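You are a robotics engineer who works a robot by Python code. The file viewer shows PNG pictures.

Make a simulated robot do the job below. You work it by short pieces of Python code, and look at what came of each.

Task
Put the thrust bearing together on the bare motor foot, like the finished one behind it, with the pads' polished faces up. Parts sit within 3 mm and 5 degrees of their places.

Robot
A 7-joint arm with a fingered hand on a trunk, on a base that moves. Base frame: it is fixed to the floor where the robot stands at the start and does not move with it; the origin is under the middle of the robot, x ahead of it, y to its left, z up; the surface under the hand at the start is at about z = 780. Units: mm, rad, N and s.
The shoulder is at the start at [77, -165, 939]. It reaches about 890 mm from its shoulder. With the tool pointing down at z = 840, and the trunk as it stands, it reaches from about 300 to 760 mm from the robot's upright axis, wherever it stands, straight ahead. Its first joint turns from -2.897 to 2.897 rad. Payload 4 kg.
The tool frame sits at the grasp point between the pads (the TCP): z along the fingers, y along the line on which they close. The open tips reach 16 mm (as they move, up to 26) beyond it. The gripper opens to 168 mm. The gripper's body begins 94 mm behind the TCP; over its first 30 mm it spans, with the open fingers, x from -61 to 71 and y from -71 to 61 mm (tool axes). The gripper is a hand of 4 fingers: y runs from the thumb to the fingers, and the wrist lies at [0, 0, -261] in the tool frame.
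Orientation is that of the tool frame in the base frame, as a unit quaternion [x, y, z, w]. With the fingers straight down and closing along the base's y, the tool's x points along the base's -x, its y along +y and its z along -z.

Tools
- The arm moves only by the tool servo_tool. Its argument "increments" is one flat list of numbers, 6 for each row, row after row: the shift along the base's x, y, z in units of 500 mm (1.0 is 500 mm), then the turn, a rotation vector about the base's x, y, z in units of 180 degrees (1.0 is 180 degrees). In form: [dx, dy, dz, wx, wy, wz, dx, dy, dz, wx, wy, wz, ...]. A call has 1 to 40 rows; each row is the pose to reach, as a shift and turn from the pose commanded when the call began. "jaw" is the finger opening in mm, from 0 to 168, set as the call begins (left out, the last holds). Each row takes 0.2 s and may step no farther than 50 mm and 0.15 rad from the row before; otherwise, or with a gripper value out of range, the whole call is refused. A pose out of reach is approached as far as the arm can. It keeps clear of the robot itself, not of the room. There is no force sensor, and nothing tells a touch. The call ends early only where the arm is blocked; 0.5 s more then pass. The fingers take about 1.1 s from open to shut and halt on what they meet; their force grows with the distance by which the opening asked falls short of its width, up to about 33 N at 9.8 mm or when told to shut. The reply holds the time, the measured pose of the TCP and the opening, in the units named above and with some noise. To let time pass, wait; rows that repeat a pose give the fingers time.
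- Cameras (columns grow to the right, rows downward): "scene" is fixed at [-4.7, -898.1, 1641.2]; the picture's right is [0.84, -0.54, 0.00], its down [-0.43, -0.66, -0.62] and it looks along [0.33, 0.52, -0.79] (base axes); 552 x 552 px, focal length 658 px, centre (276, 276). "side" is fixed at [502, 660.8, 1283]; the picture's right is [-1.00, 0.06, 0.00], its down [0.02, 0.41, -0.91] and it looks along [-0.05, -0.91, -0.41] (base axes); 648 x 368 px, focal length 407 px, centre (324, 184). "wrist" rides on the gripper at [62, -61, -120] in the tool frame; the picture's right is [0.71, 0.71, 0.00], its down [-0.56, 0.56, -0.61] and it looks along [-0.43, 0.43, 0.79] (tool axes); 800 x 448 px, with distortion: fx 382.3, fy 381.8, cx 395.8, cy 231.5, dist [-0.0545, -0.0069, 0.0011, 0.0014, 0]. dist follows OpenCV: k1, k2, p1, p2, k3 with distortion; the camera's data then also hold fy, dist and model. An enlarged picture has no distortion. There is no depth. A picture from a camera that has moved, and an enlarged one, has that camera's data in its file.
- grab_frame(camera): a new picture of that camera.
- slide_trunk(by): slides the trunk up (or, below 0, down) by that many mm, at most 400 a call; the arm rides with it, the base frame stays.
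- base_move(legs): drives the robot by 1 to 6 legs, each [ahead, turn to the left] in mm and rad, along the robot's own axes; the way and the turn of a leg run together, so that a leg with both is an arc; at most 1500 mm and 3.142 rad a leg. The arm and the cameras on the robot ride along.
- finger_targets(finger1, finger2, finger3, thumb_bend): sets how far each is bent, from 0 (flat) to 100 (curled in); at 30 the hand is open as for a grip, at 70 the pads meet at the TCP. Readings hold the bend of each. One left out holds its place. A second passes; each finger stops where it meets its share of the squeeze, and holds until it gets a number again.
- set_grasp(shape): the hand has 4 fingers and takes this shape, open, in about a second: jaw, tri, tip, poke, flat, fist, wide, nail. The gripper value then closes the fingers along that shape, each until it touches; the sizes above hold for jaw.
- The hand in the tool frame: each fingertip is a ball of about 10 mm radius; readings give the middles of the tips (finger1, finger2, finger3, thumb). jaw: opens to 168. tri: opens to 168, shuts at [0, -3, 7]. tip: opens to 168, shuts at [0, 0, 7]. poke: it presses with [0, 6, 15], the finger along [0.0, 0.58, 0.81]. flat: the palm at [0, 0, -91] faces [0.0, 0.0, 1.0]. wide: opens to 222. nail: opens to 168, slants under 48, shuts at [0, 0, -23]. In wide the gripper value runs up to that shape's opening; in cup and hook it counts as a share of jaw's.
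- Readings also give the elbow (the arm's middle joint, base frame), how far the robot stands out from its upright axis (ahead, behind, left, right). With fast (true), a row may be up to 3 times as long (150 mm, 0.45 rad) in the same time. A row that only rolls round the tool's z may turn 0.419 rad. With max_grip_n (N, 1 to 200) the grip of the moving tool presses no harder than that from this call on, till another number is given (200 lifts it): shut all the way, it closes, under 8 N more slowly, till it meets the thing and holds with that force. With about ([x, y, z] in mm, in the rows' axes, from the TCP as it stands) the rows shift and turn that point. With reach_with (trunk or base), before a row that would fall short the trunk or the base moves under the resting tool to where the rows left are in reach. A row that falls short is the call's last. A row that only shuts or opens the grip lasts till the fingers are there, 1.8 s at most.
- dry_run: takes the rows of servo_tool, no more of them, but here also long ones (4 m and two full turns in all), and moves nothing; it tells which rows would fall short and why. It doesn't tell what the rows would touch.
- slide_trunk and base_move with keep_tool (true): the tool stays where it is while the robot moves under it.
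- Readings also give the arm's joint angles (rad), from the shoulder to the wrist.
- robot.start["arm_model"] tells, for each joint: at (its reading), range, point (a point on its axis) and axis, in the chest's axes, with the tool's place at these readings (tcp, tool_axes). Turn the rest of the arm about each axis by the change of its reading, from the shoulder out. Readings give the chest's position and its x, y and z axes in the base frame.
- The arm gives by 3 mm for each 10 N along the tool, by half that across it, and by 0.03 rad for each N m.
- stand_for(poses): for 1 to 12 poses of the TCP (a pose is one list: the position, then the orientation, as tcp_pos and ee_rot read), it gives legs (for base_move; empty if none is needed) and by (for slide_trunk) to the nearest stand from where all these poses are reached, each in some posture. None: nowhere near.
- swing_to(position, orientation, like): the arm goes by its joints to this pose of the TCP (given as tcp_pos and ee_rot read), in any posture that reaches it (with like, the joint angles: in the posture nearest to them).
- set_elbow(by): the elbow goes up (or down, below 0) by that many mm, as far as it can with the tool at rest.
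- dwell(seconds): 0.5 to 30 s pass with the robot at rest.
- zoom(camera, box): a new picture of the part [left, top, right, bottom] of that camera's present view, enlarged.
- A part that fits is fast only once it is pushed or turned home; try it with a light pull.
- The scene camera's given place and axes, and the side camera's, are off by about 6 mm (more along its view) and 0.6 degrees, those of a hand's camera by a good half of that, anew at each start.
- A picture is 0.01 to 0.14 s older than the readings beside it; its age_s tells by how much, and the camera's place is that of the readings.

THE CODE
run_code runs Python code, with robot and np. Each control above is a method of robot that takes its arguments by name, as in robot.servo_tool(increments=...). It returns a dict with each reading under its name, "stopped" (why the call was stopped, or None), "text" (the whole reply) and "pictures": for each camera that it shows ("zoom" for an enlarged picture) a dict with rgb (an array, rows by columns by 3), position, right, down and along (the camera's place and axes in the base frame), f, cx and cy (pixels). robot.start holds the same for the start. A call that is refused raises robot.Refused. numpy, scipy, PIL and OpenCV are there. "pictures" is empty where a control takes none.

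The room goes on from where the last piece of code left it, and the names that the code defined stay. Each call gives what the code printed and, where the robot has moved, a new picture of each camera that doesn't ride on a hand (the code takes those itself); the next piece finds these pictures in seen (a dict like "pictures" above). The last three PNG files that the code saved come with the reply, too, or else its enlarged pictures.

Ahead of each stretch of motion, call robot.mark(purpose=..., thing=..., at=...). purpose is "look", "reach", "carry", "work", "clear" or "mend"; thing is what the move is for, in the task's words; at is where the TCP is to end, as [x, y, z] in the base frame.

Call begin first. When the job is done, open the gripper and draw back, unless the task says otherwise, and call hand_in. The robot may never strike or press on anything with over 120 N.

Request:
begin()

```text
The code runs in /workdir/runs/start0.
time_s: 0.0
tcp_pos: [305.6, -217.6, 1054.6]
ee_rot: [0.0, 1.0, 0.001, 0.0]
finger_gap: 168.1
shape: jaw
bend: [30.0, 30.0, 30.0, 30.0]
fingertips: [[93.0, 0.0, 6.5], [0.2, 93.0, 7.4], [-93.3, 0.1, 6.8], [-0.6, -93.1, 7.2]]
joint angles: [1.463, -1.145, -0.326, 1.901, -0.272, 1.567, -1.616]
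elbow: [31.8, -149.1, 1275.9]
trunk travel left (down, up): [-503.0, 87.0]
robot x, y, heading: [-1.6, 0.5, -0.001]
stands out: [411.0, 255.0, 267.0, 324.0]
chest position: [-0.0, -1.4, 1021.4]
chest axes: [[1.0, 0.0, 0.0], [0.0, 1.0, 0.0], [0.0, 0.0, 1.0]]
at 0 s; pictures: scene, side
```

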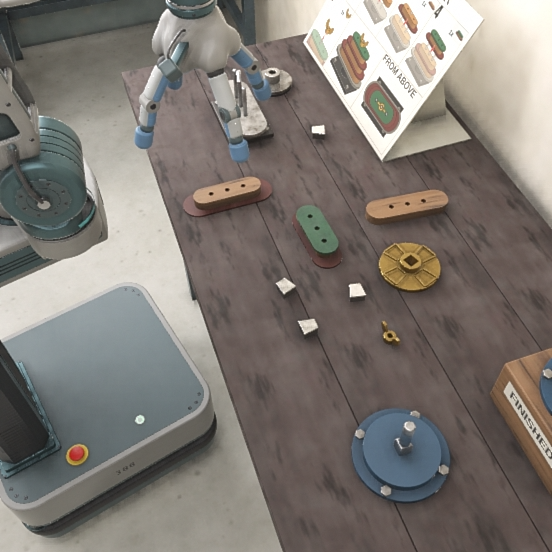

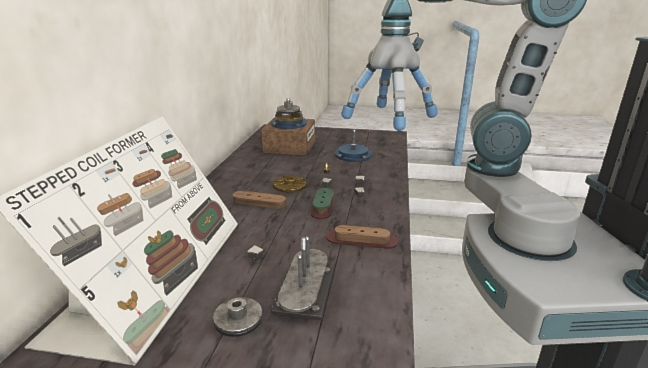

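```python
from PIL import Image
import json
print(robot.start.keys())
print(robot.start['arm_model'])
def sv(p,name): Image.fromarray(p['rgb']).save(name)
r=robot.zoom(camera='side',box=[250,85,330,165]); sv(r['pictures']['zoom'],'a.png'); print({k:v for k,v in r['pictures']['zoom'].items() if k!='rgb'}, r['pictures']['zoom']['rgb'].shape)
r=robot.zoom(camera='scene',box=[260,220,460,420]); sv(r['pictures']['zoom'],'b.png')
r=robot.grab_frame(camera='wrist'); sv(r['pictures']['wrist'],'c.png')
print(r['text'])
```

```text
dict_keys(['stopped', 'text', 'time_s', 'tcp_pos', 'ee_rot', 'finger_gap', 'shape', 'bend', 'fingertips', 'joint angles', 'elbow', 'trunk travel left (down, up)', 'robot x, y, heading', 'stands out', 'chest position', 'chest axes', 'pictures', 'arm_model'])
{'at': [1.46276, -1.14529, -0.32585, 1.90014, -0.27314, 1.56748, -1.6153], 'range': [[-2.86234, 2.86234], [-2.35619, 2.35619], [-1.46608, 2.05949], [0.03491, 2.56563], [-1.46608, 1.46608], [-2.00713, 2.00713], [-3.00197, 3.00197]], 'point': [[60.0, 0.0, -162.7], [77.9, -165.0, -82.7], [77.9, -165.0, -2.9], [30.5, -149.4, 257.1], [231.6, -215.5, 292.3], [306.4, -218.8, 292.0], [306.4, -218.7, 222.0]], 'axis': [[0.0, 0.0, -1.0], [0.0, 0.0, -1.0], [0.3122, 0.95, -0.0001], [0.3122, 0.95, -0.0001], [-0.0033, 0.001, -1.0], [0.0444, 0.999, 0.0009], [0.0, 0.0009, -1.0]], 'slides': [False, False, False, False, False, False, False], 'tcp': [306.4, -218.6, 31.2], 'tool_axes': [[-1.0, -0.0001, 0.0], [-0.0001, 1.0, 0.0009], [0.0, 0.0009, -1.0]]}
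{'position': array([ 502. ,  660.8, 1283. ]), 'right': array([-0.9985,  0.0553,  0.    ]), 'down': array([ 0.0229,  0.414 , -0.91  ]), 'along': array([-0.0503, -0.9086, -0.4146]), 'f': 1871.0, 'cx': 480.4, 'cy': 455.4, 'age_s': 0.069} (368, 648, 3)
taken
at 0 s; pictures: a.png, b.png, c.png
```

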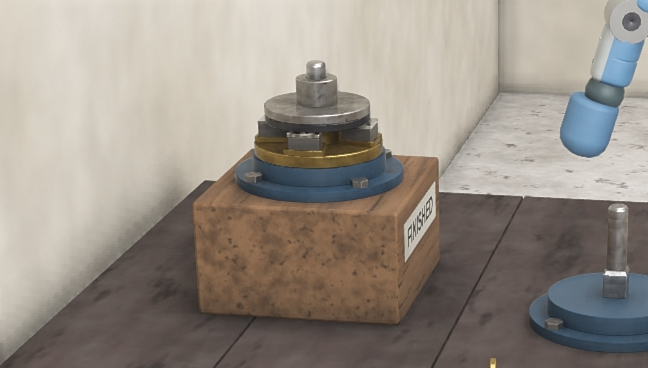

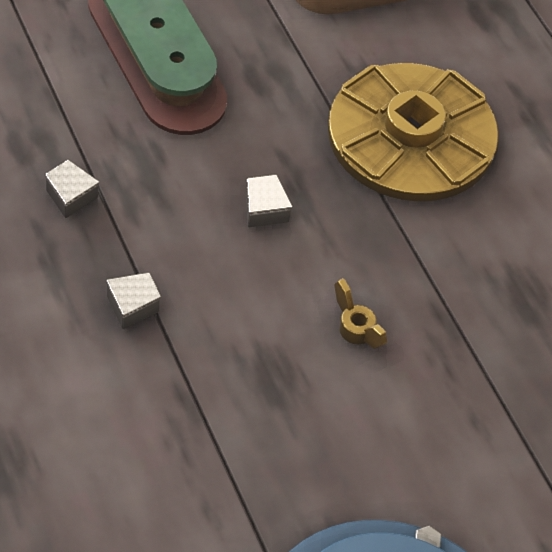

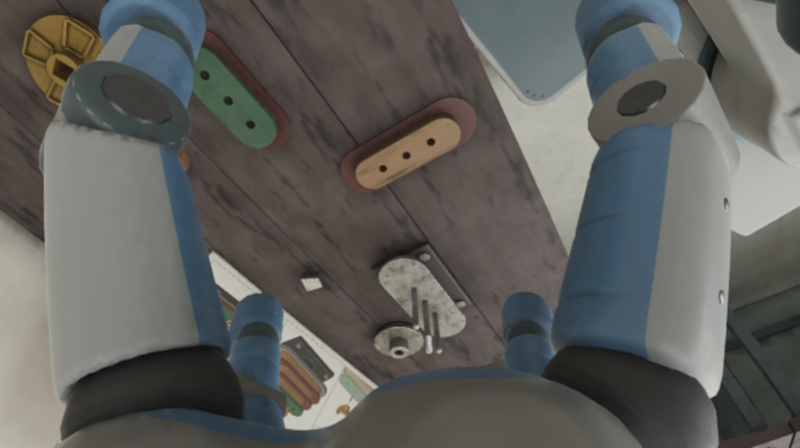

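```python
Z={}
def zm(cam,box,name,scale=1):
    r=robot.zoom(camera=cam,box=box); p=r['pictures']['zoom']; Z[name]=p
    im=Image.fromarray(p['rgb'])
    if scale!=1: im=im.resize((int(im.width*scale),int(im.height*scale)),Image.LANCZOS)
    im.save(name+'.png'); return p
zm('side',[255,92,325,132],'fin',2)
zm('side',[195,225,345,345],'run',2)
zm('scene',[200,50,350,200],'run2',1.5)
```

```text
at 0 s; pictures: fin.png, run.png, run2.png
```

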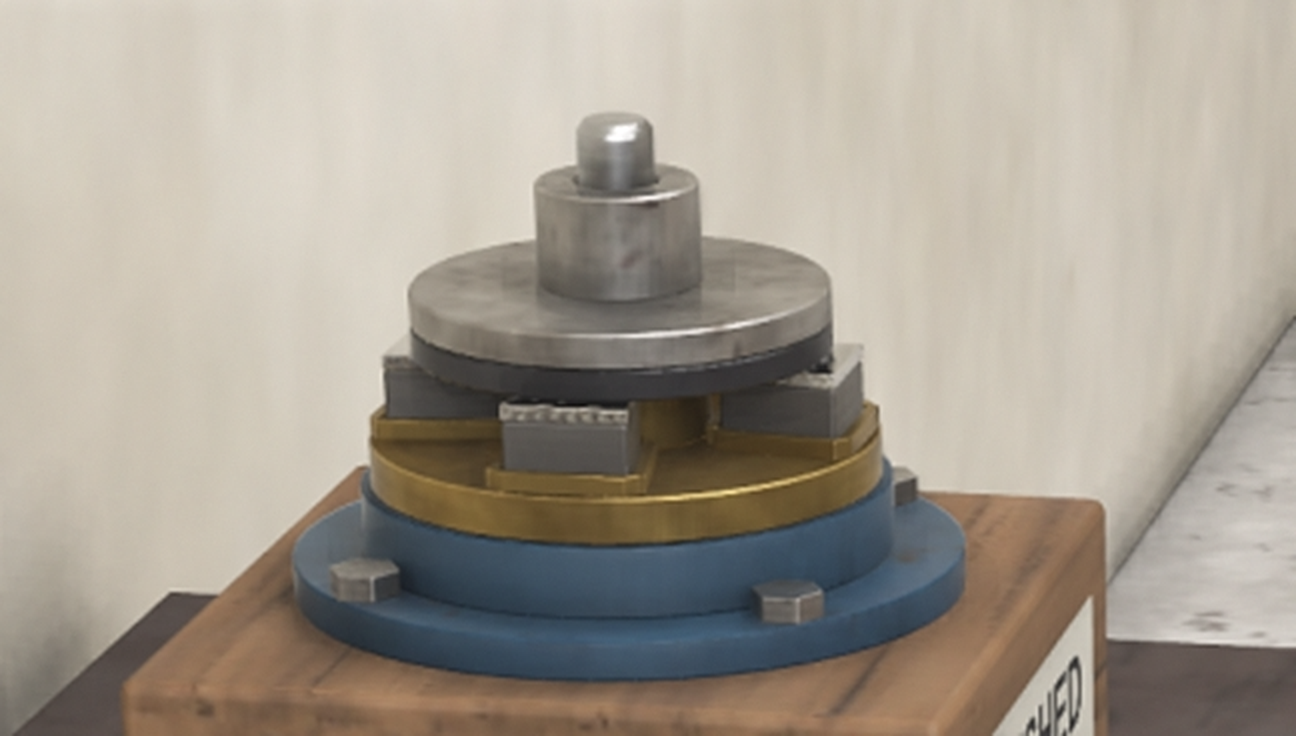

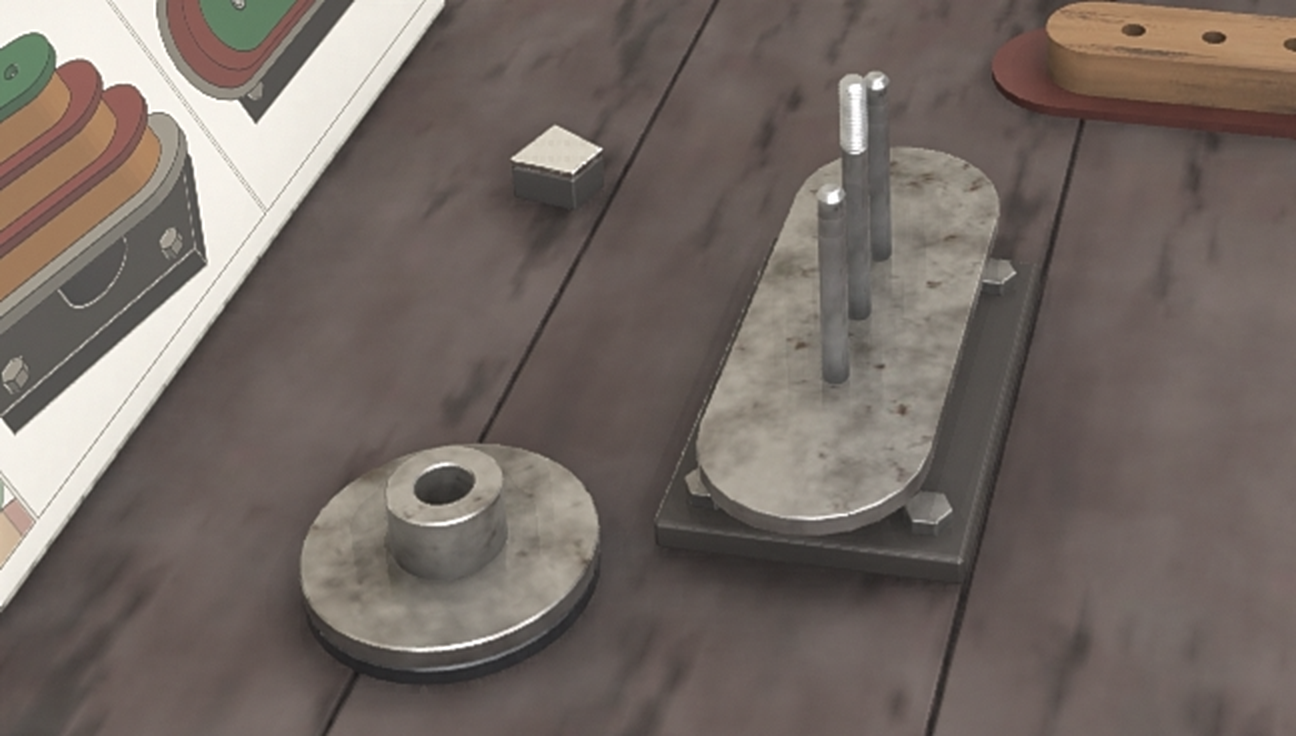

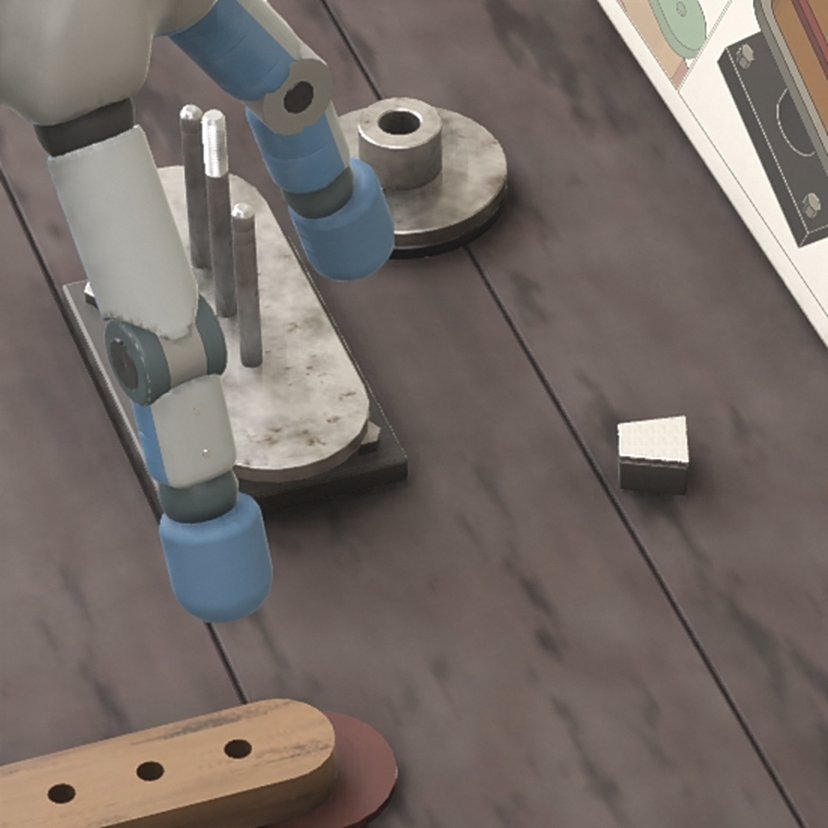

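```python
zm('scene',[365,222,457,314],'car',2)
zm('scene',[345,395,465,515],'foot',2)
zm('scene',[272,255,372,355],'pads',2)
```

```text
at 0 s; pictures: car.png, foot.png, pads.png
```

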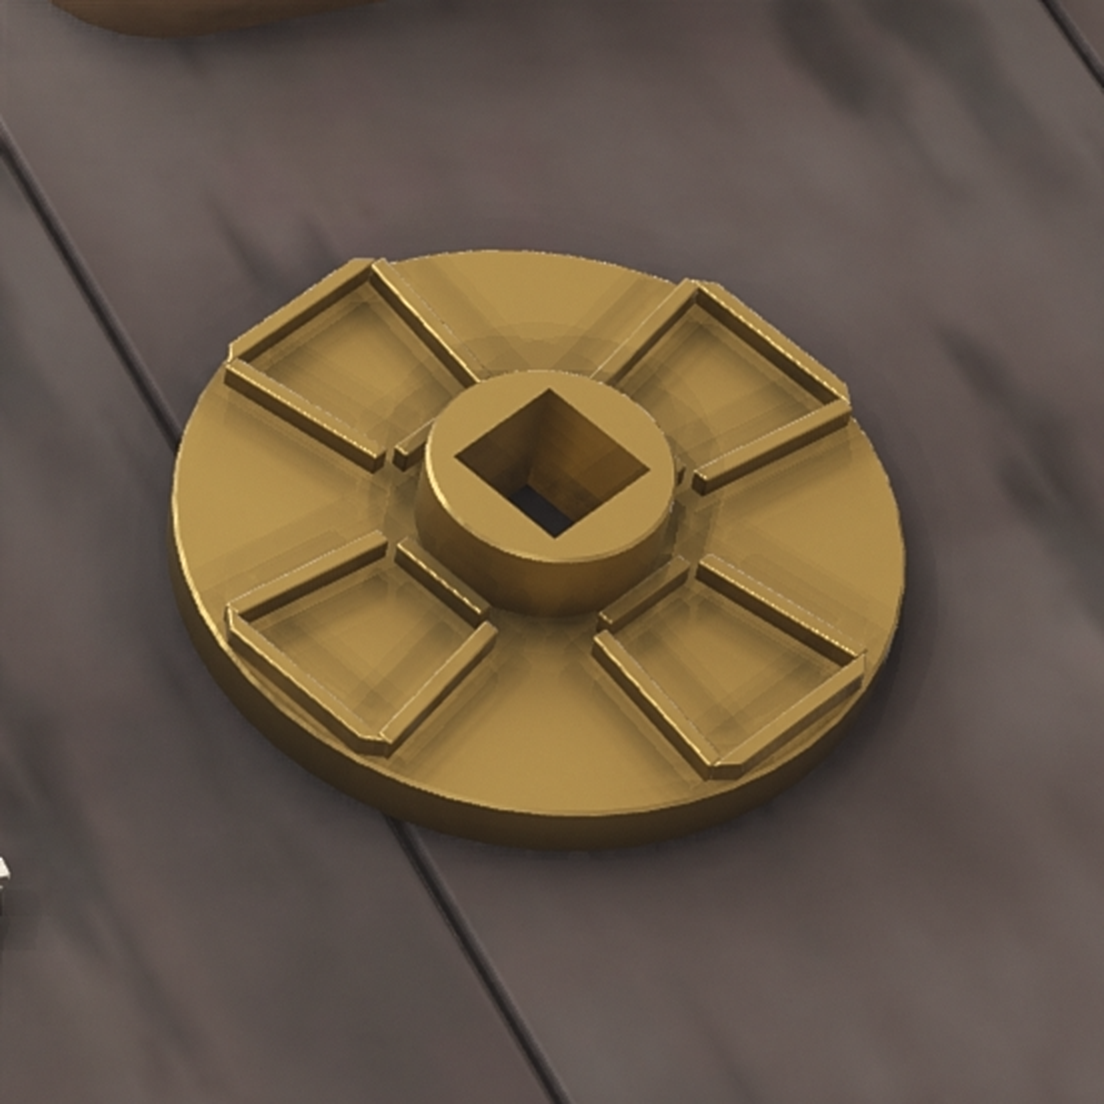

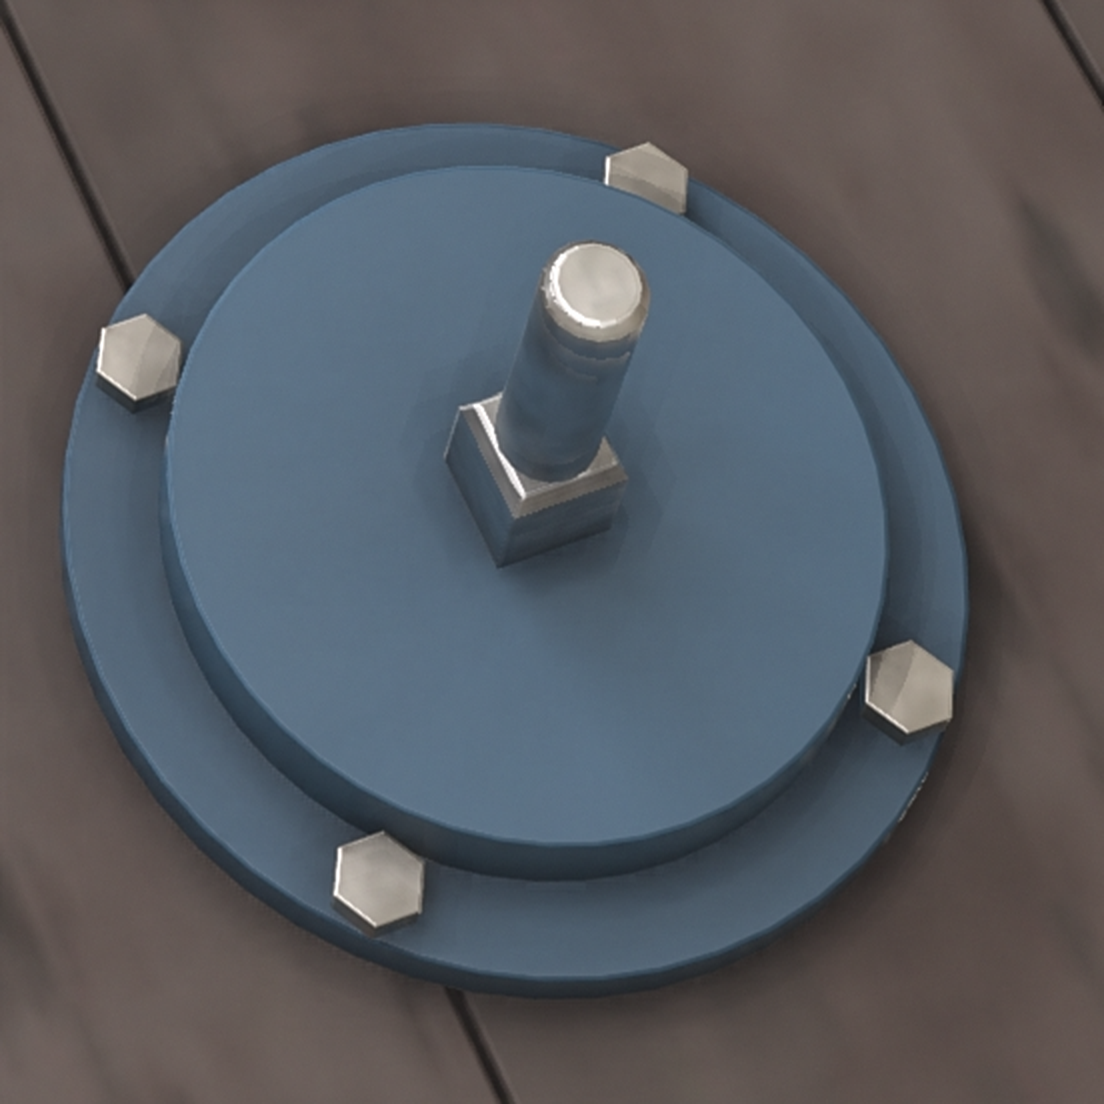

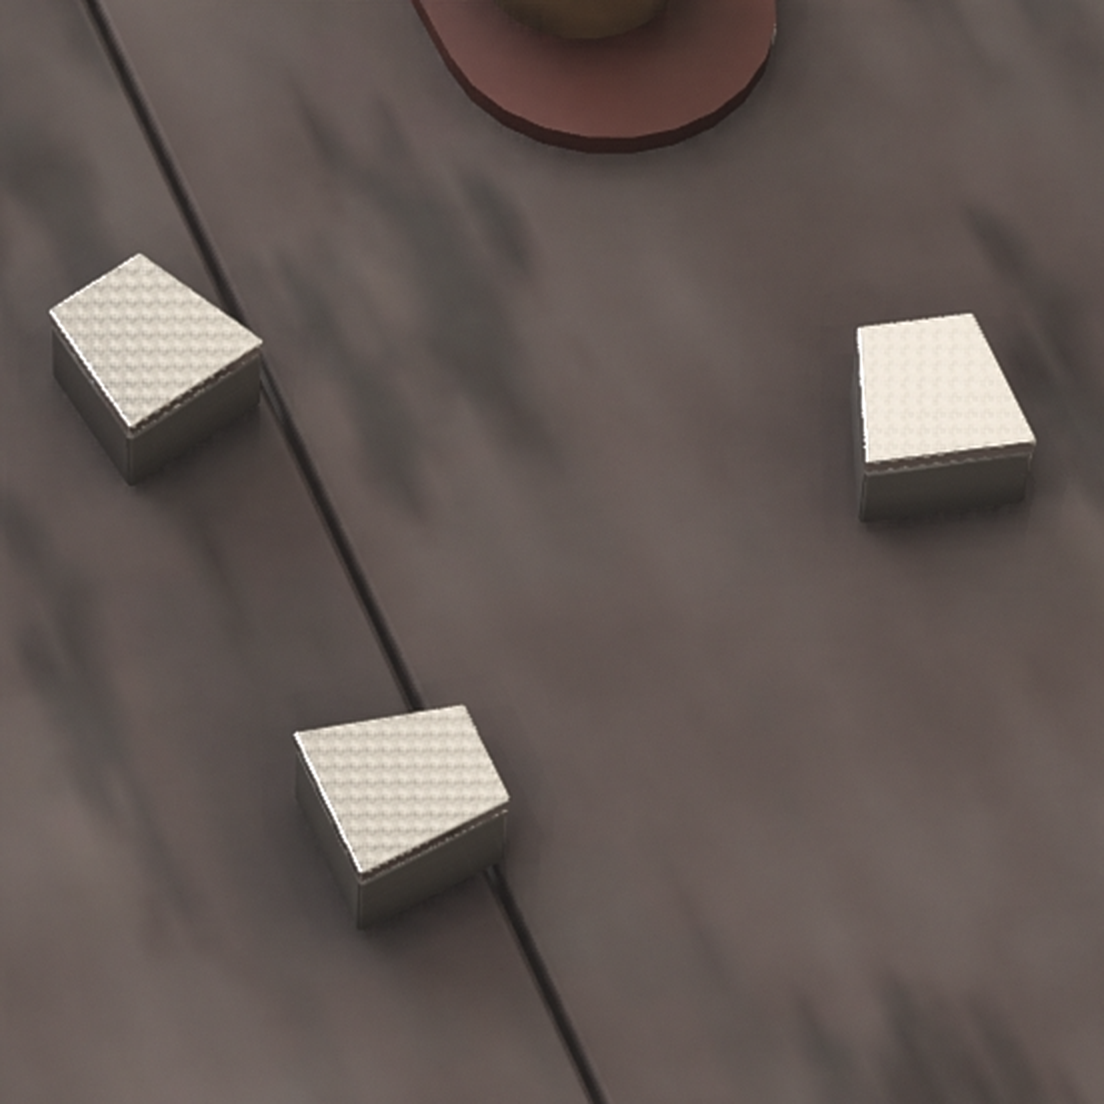

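```python
zm('side',[255,163,325,203],'car_s',2)
zm('side',[317,125,387,165],'foot_s',2)
zm('side',[310,160,380,200],'pads_s',2)
```

```text
at 0 s; pictures: car_s.png, foot_s.png, pads_s.png
```

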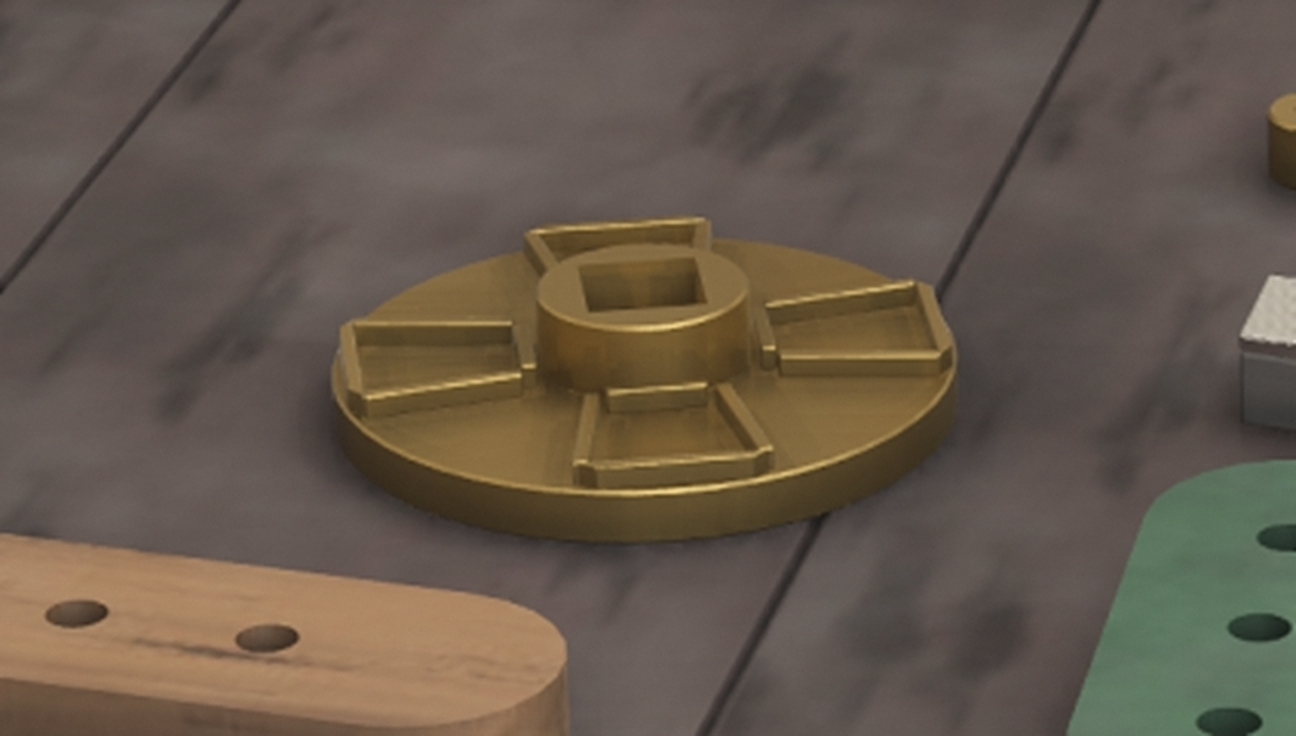

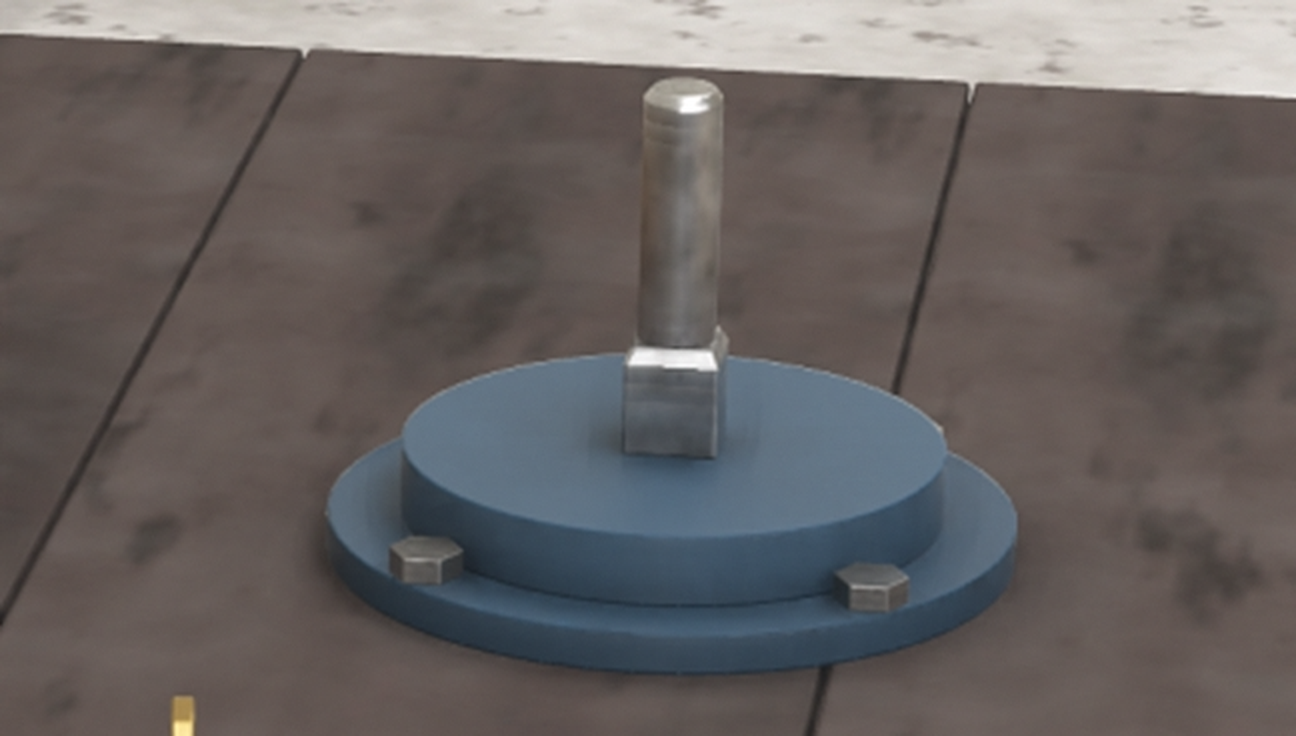

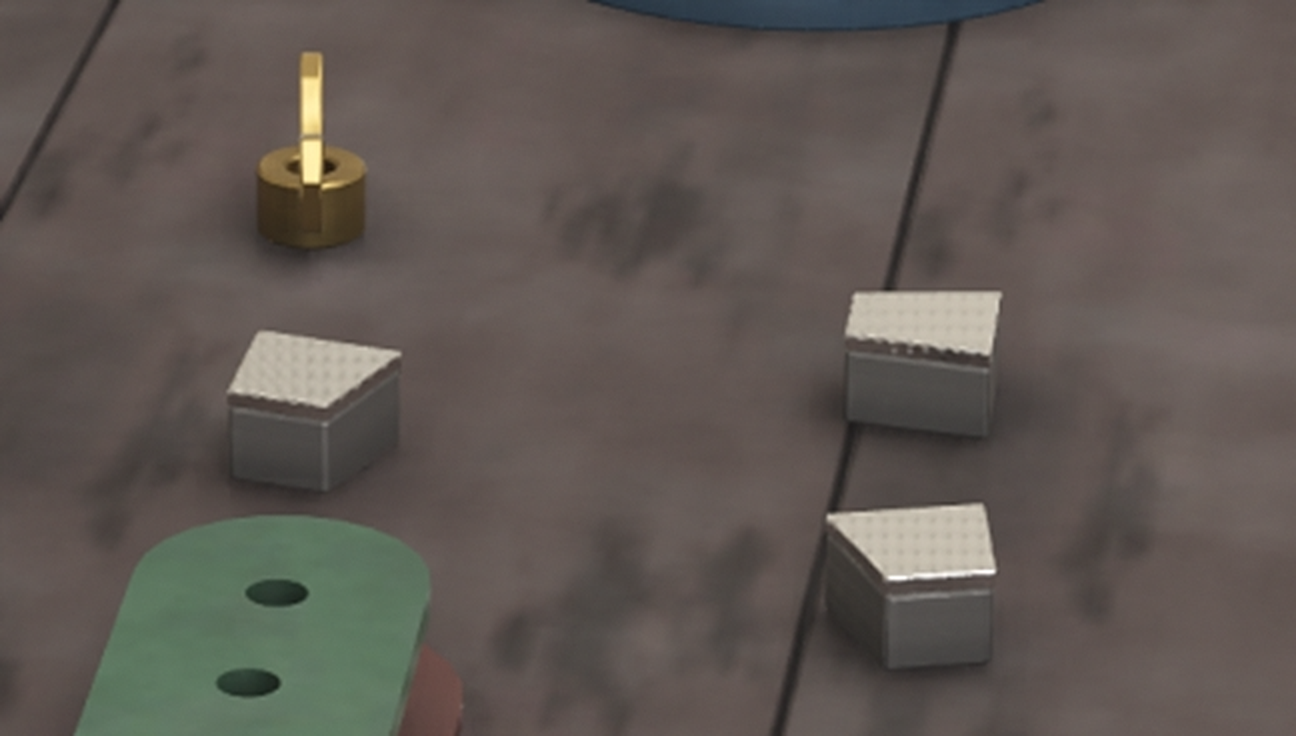

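```python
from scipy.spatial.transform import Rotation as R
from scipy.optimize import least_squares
import cv2
np.set_printoptions(precision=2,suppress=True,linewidth=160)
def ray0(p,u,v,s=1):
    u=(u+0.5)/s-0.5; v=(v+0.5)/s-0.5
    d=np.array(p['along'])+np.array(p['right'])*(u-p['cx'])/p['f']+np.array(p['down'])*(v-p['cy'])/p['f']
    return np.array(p['position'],float),d/np.linalg.norm(d)
def tri(*rays):
    A=np.zeros((3,3));b=np.zeros(3)
    for o,d in rays:
        M=np.eye(3)-np.outer(d,d);A+=M;b+=M@o
    x=np.linalg.solve(A,b)
    return x,[round(float(np.linalg.norm(np.cross(x-o,d))),2) for o,d in rays]
corr={'C':[((857,328),(326,407)),((972,313),(228,399)),((1035,439),(259,331)),((866,463),(402,352))],
'B':[((465,705),(846,337)),((509,798),(853,292)),((363,874),(1002,291)),((294,733),(991,356))],
'A':[((50,312),(996,570)),((139,253),(888,578)),((263,342),(827,514)),((129,429),(983,504))]}
for k,v in corr.items():
    for a,b in v: print(k,*tri(ray0(Z['pads'],*a,2),ray0(Z['pads_s'],*b,2)))
for a,b in [((549,388),(585,311)),((650,470),(578,265)),((555,539),(696,257)),((454,457),(707,302))]:
    print('car',*tri(ray0(Z['car'],*a,2),ray0(Z['car_s'],*b,2)))
print('shaft',*tri(ray0(Z['foot'],596,282,2),ray0(Z['foot_s'],683,86,2)))
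print('bolt',*tri(ray0(Z['foot'],139,357,2),ray0(Z['foot_s'],872,574,2)))
print('bolt',*tri(ray0(Z['foot'],647,181,2),ray0(Z['foot_s'],426,546,2)))
print('runner',*tri(ray0(Z['run2'],400,122,1.5),ray0(Z['run'],445,484,2)))
for a,b in [((618,424),(572,174)),((685,416),(511,159)),((689,462),(555,125)),((619,457),(604,150))]:
    print('D',*tri(ray0(Z['run2'],*a,1.5),ray0(Z['run'],*b,2)))
zm('scene',[125,20,285,180],'h0',2)
zm('side',[325,60,455,135],'h0s',2)
for k in Z: print(k,Z[k]['f'],Z[k]['cx'],Z[k]['cy'])
print({k:v for k,v in robot.start['pictures']['scene'].items() if k!='rgb'})
print({k:v for k,v in robot.start['pictures']['side'].items() if k!='rgb'})
```

```text
C [ 436.35 -422.48  796.79] [4.88, 4.88]
C [ 452.02 -428.96  795.97] [5.36, 5.36]
C [ 445.49 -452.73  797.13] [5.07, 5.07]
C [ 422.78 -442.84  797.  ] [4.87, 4.87]
B [ 350.58 -445.54  796.4 ] [4.98, 4.98]
B [ 346.97 -462.03  797.03] [4.59, 4.59]
B [ 322.7  -461.24  796.92] [4.81, 4.81]
B [ 328.05 -436.36  796.33] [4.76, 4.76]
A [ 339.11 -355.78  796.71] [4.9, 4.9]
A [ 355.86 -353.84  796.85] [4.97, 4.97]
A [ 362.14 -377.35  796.76] [4.93, 4.93]
A [ 337.47 -379.73  796.52] [4.72, 4.72]
car [ 555.41 -430.82  803.65] [4.9, 4.9]
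car [ 557.28 -449.6   803.64] [5.16, 5.16]
car [ 538.47 -451.84  803.6 ] [5.25, 5.25]
car [ 536.31 -433.25  803.69] [5.07, 5.07]
shaft [ 327.75 -685.16  873.63] [3.62, 3.62]
bolt [ 296.76 -635.35  794.21] [4.19, 4.19]
bolt [ 378.43 -654.63  794.8 ] [4.61, 4.61]
runner [625.48 106.61 812.93] [6.18, 6.18]
D [607.24 -67.78 796.39] [5.67, 5.67]
D [629.31 -77.82 796.85] [5.87, 5.87]
D [616.21 -98.82 796.61] [5.83, 5.83]
D [597.52 -82.45 796.07] [5.67, 5.67]
fin 3741.9 636.8 846.4
run 1247.3 489.6 -125.7
run2 2420.2 279.7 831.7
car 3945.9 -534.0 324.0
foot 3025.2 -317.4 -547.4
pads 3630.2 22.1 115.9
car_s 3741.9 636.8 193.2
foot_s 3741.9 66.4 542.8
pads_s 3741.9 130.8 220.8
h0 2268.9 521.0 883.2
h0s 1995.7 0.2 608.4
{'position': array([  -4.7, -898.1, 1641.2]), 'right': array([ 0.84, -0.54,  0.  ]), 'down': array([-0.43, -0.66, -0.62]), 'along': array([ 0.33,  0.52, -0.79]), 'f': 657.7, 'cx': 276.0, 'cy': 276.0, 'age_s': 0.057}
{'position': array([ 502. ,  660.8, 1283. ]), 'right': array([-1.  ,  0.06,  0.  ]), 'down': array([ 0.02,  0.41, -0.91]), 'along': array([-0.05, -0.91, -0.41]), 'f': 406.7, 'cx': 324.0, 'cy': 184.0, 'age_s': 0.069}
at 0 s; pictures: h0.png, h0s.png
```

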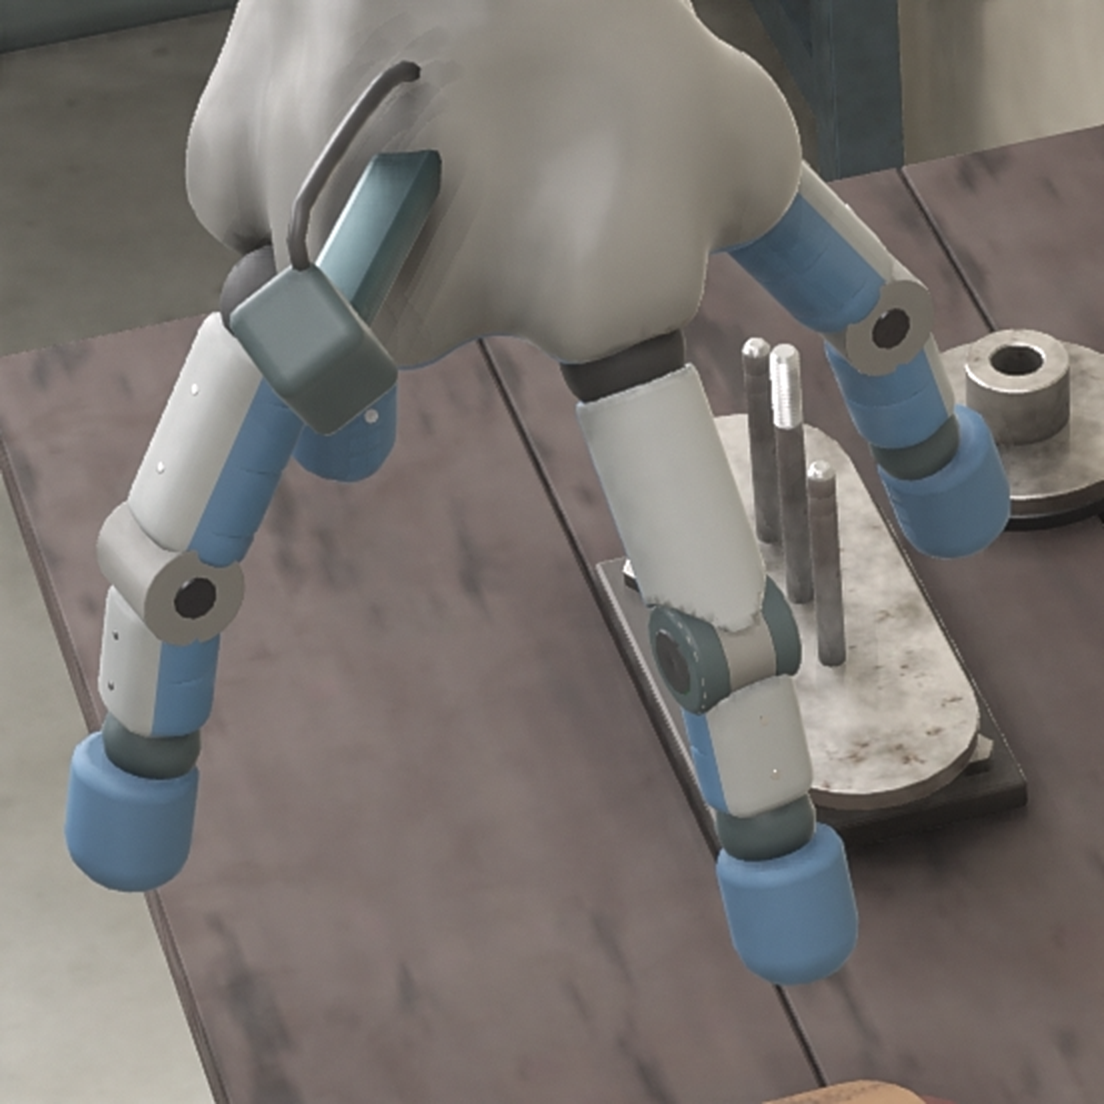

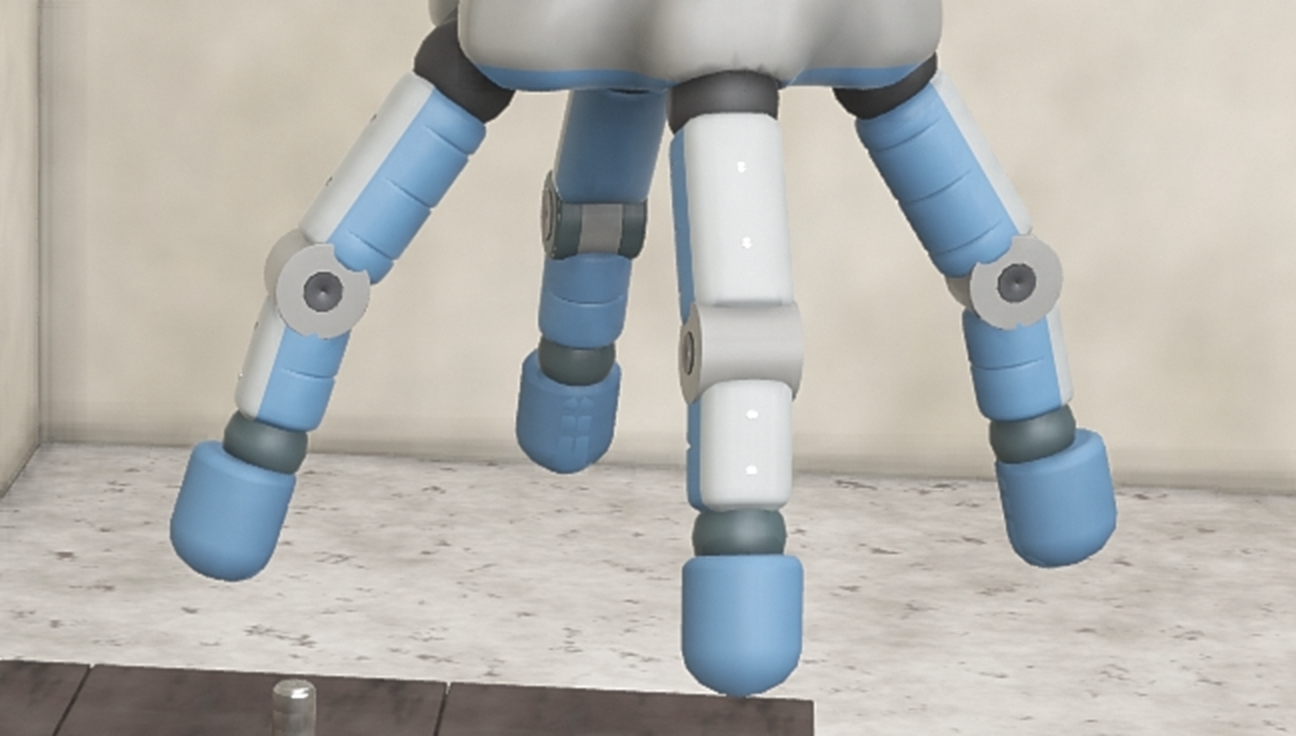

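```python
np.set_printoptions(precision=4,suppress=True,linewidth=160)
for i in range(3):
    r=robot.grab_frame(camera='wrist'); print(list(r.keys())); print({k:v for k,v in r['pictures']['wrist'].items() if k!='rgb'})
zm('wrist',[290,235,490,365],'w0a',1.5)
zm('wrist',[180,20,500,200],'w0b',1.5)
zm('wrist',[10,5,190,115],'w0c',1.5)
print({k:v for k,v in Z['w0a'].items() if k!='rgb'})
for P in ([328,-685,815],[328,-685,940],[547,-441,800],[625,107,810],[612,-82,795],[337,-451,795]):
    print(P,robot.stand_for(poses=[P+[0,1,0,0]])['text'])
```

```text
['stopped', 'text', 'taken', 'pictures']
{'position': array([ 243.6, -280. , 1174.3]), 'right': array([-0.7085,  0.7057, -0.0005]), 'down': array([0.5562, 0.5588, 0.6151]), 'along': array([ 0.4344,  0.4355, -0.7884]), 'f': 382.3, 'cx': 395.8, 'cy': 231.5, 'fy': 381.8, 'dist': array([-0.0545, -0.0069,  0.0011,  0.0014,  0.    ]), 'model': 'radial', 'age_s': 0.037}
['stopped', 'text', 'taken', 'pictures']
{'position': array([ 243.6, -280. , 1174.3]), 'right': array([-0.7085,  0.7057, -0.0005]), 'down': array([0.5562, 0.5588, 0.6151]), 'along': array([ 0.4344,  0.4355, -0.7884]), 'f': 382.3, 'cx': 395.8, 'cy': 231.5, 'fy': 381.8, 'dist': array([-0.0545, -0.0069,  0.0011,  0.0014,  0.    ]), 'model': 'radial', 'age_s': 0.037}
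['stopped', 'text', 'taken', 'pictures']
{'position': array([ 243.6, -280. , 1174.3]), 'right': array([-0.7085,  0.7057, -0.0005]), 'down': array([0.5562, 0.5588, 0.6151]), 'along': array([ 0.4344,  0.4355, -0.7884]), 'f': 382.3, 'cx': 395.8, 'cy': 231.5, 'fy': 381.8, 'dist': array([-0.0545, -0.0069,  0.0011,  0.0014,  0.    ]), 'model': 'radial', 'age_s': 0.037}
{'position': array([ 243.6, -280. , 1174.3]), 'right': array([-0.7085,  0.7057, -0.0005]), 'down': array([0.5562, 0.5588, 0.6151]), 'along': array([ 0.4344,  0.4355, -0.7884]), 'f': 1301.2, 'cx': 420.6, 'cy': -11.9, 'age_s': 0.037}
[328, -685, 815] legs: [[0.0, -1.571], [150.0, 0.0], [0.0, 1.571]]
by: 0.0
[328, -685, 940] legs: [[0.0, -1.571], [225.0, 0.0], [0.0, 1.571]]
by: 0.0
[547, -441, 800] legs: [[0.0, -1.571], [150.0, 0.0], [0.0, 1.571]]
by: 0.0
[625, 107, 810] legs: [[0.0, 1.107], [167.7, 0.0], [0.0, -1.107]]
by: 0.0
[612, -82, 795] legs: [[0.0, 0.785], [106.1, 0.0], [0.0, -0.785]]
by: 0.0
[337, -451, 795] legs: []
by: 0.0
at 0 s; pictures: scene, side, w0a.png, w0b.png, w0c.png
```

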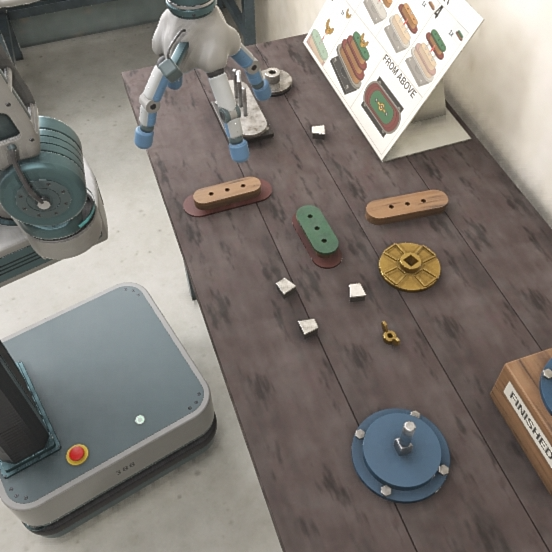

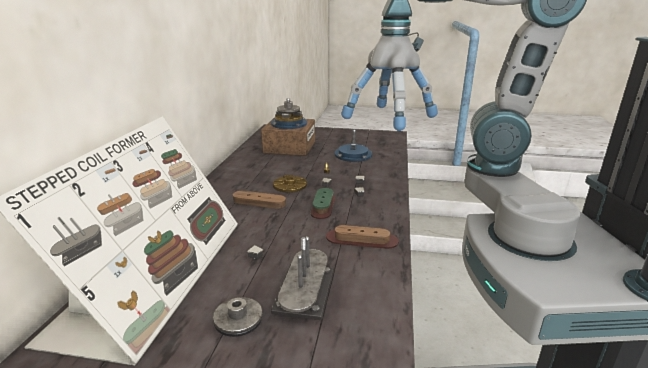

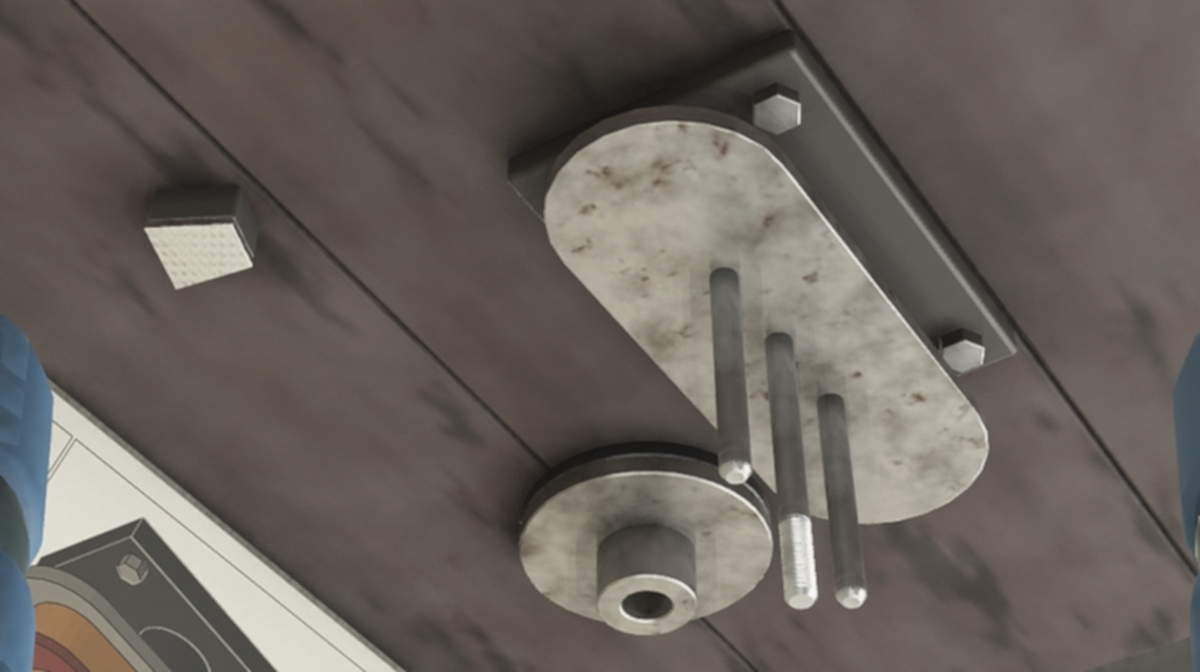

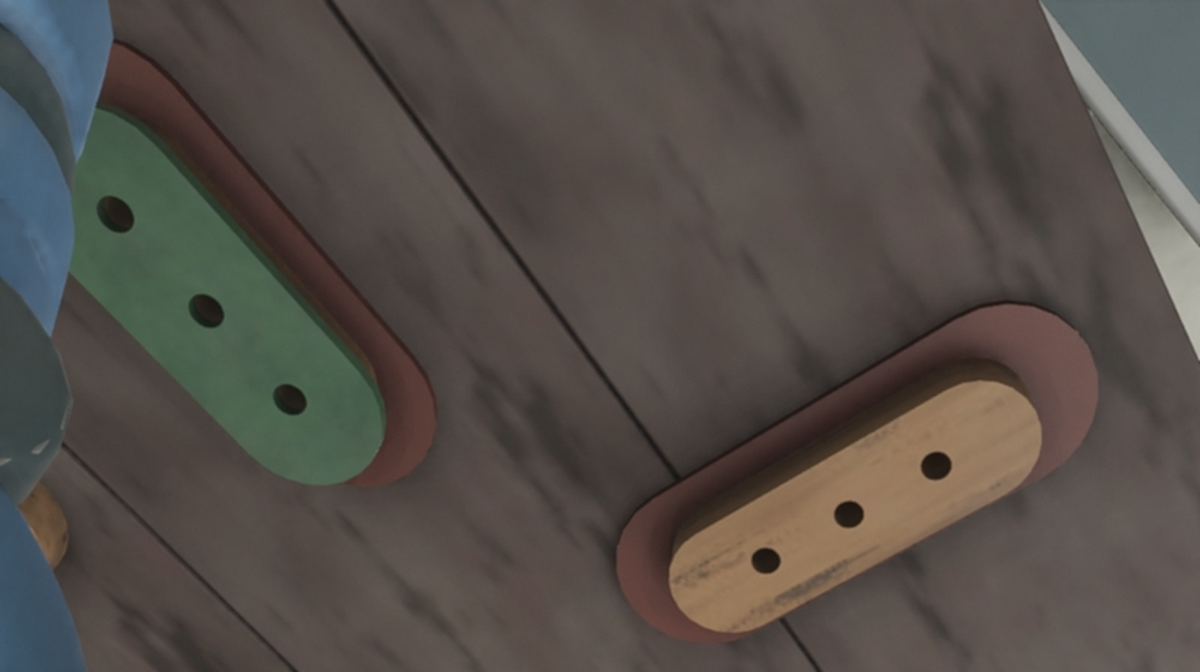

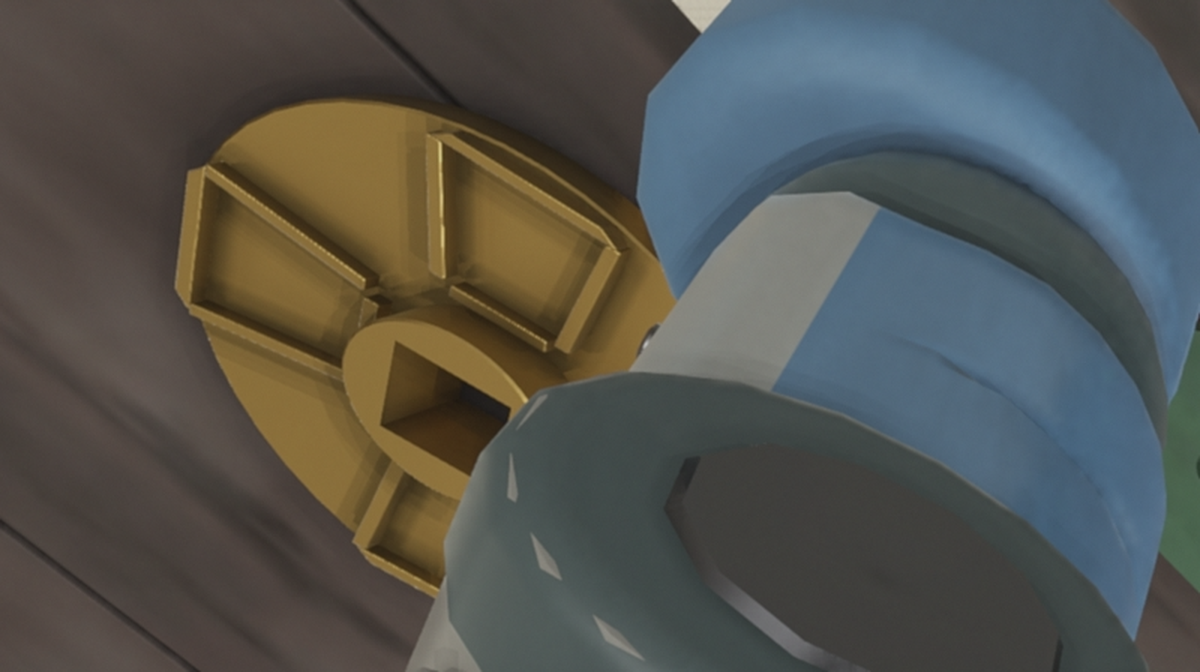

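```python
np.set_printoptions(precision=2,suppress=True,linewidth=160)
cur_p=np.array(robot.start['tcp_pos']); 
def Rtool(yaw): return R.from_euler('z',yaw,degrees=True)*R.from_quat([0,1,0,0])
def dry(P,yaw):
    d=(np.array(P)-cur_p)/500
    r=robot.dry_run(increments=[*d,0,0,yaw/180]); return r['text']
for P in ([328,-685,815],[328,-685,930],[547,-441,800],[625,107,810],[612,-82,795]):
    for yaw in (0,-60):
        print(P,yaw,dry(P,yaw))
```

```text
[328, -685, 815] 0 would fall short: row 1 (row 1: the arm can't take that pose from this posture; short by 25.0 mm and 0.0 rad; no clear posture reaches the last pose from here; it does with the base 100.0 mm ahead and 0.0 to the left; it does with the tool turned by [-0.262, 0.0, 0.0] rad about the base axes; with reach_with the robot looks for a place from which the rows are in reach)
fingertips at the last pose, as now bent (base frame): [[236.0, -686.0, 807.0], [329.0, -593.0, 807.0], [422.0, -686.0, 807.0], [329.0, -779.0, 807.0]]
[328, -685, 815] -60 would fall short: row 1 (row 1: the arm can't take that pose from this posture; short by 26.0 mm and 0.052 rad; no clear posture reaches the last pose from here; it does with the base 100.0 mm ahead and 0.0 to the left; it does with the tool turned by [-0.07, -0.244, 0.0] rad about the base axes; with reach_with the robot looks for a place from which the rows are in reach)
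fingertips at the last pose, as now bent (base frame): [[282.0, -606.0, 807.0], [409.0, -640.0, 807.0], [375.0, -767.0, 807.0], [248.0, -733.0, 807.0]]
[328, -685, 930] 0 would fall short: row 1 (row 1: the arm can't take that pose from this posture; short by 55.0 mm and 0.0 rad; no clear posture reaches the last pose from here; it does with the base 200.0 mm ahead and 0.0 to the left; it does with the tool turned by [-0.262, 0.0, 0.0] rad about the base axes; with reach_with the robot looks for a place from which the rows are in reach)
fingertips at the last pose, as now bent (base frame): [[236.0, -686.0, 922.0], [329.0, -593.0, 922.0], [422.0, -686.0, 922.0], [329.0, -779.0, 922.0]]
[328, -685, 930] -60 would fall short: row 1 (row 1: the arm can't take that pose from this posture; short by 55.0 mm and 0.122 rad; no clear posture reaches the last pose from here; it does with the base 200.0 mm ahead and 0.0 to the left; it does with the tool turned by [-0.227, -0.14, 0.0] rad about the base axes; with reach_with the robot looks for a place from which the rows are in reach)
fingertips at the last pose, as now bent (base frame): [[282.0, -606.0, 922.0], [409.0, -640.0, 922.0], [375.0, -767.0, 922.0], [248.0, -733.0, 922.0]]
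[547, -441, 800] 0 every row is in reach
fingertips at the last pose, as now bent (base frame): [[455.0, -442.0, 792.0], [548.0, -349.0, 792.0], [641.0, -442.0, 792.0], [548.0, -535.0, 792.0]]
[547, -441, 800] -60 every row is in reach
fingertips at the last pose, as now bent (base frame): [[501.0, -362.0, 792.0], [628.0, -396.0, 792.0], [594.0, -523.0, 792.0], [467.0, -489.0, 792.0]]
[625, 107, 810] 0 every row is in reach
fingertips at the last pose, as now bent (base frame): [[533.0, 106.0, 802.0], [626.0, 199.0, 802.0], [719.0, 106.0, 802.0], [626.0, 13.0, 802.0]]
[625, 107, 810] -60 every row is in reach
fingertips at the last pose, as now bent (base frame): [[579.0, 186.0, 802.0], [706.0, 152.0, 802.0], [672.0, 25.0, 802.0], [545.0, 59.0, 802.0]]
[612, -82, 795] 0 every row is in reach
fingertips at the last pose, as now bent (base frame): [[520.0, -83.0, 787.0], [613.0, 10.0, 787.0], [706.0, -83.0, 787.0], [613.0, -176.0, 787.0]]
[612, -82, 795] -60 every row is in reach
fingertips at the last pose, as now bent (base frame): [[566.0, -3.0, 787.0], [693.0, -37.0, 787.0], [659.0, -164.0, 787.0], [532.0, -130.0, 787.0]]
at 0 s; pictures: scene, side
```

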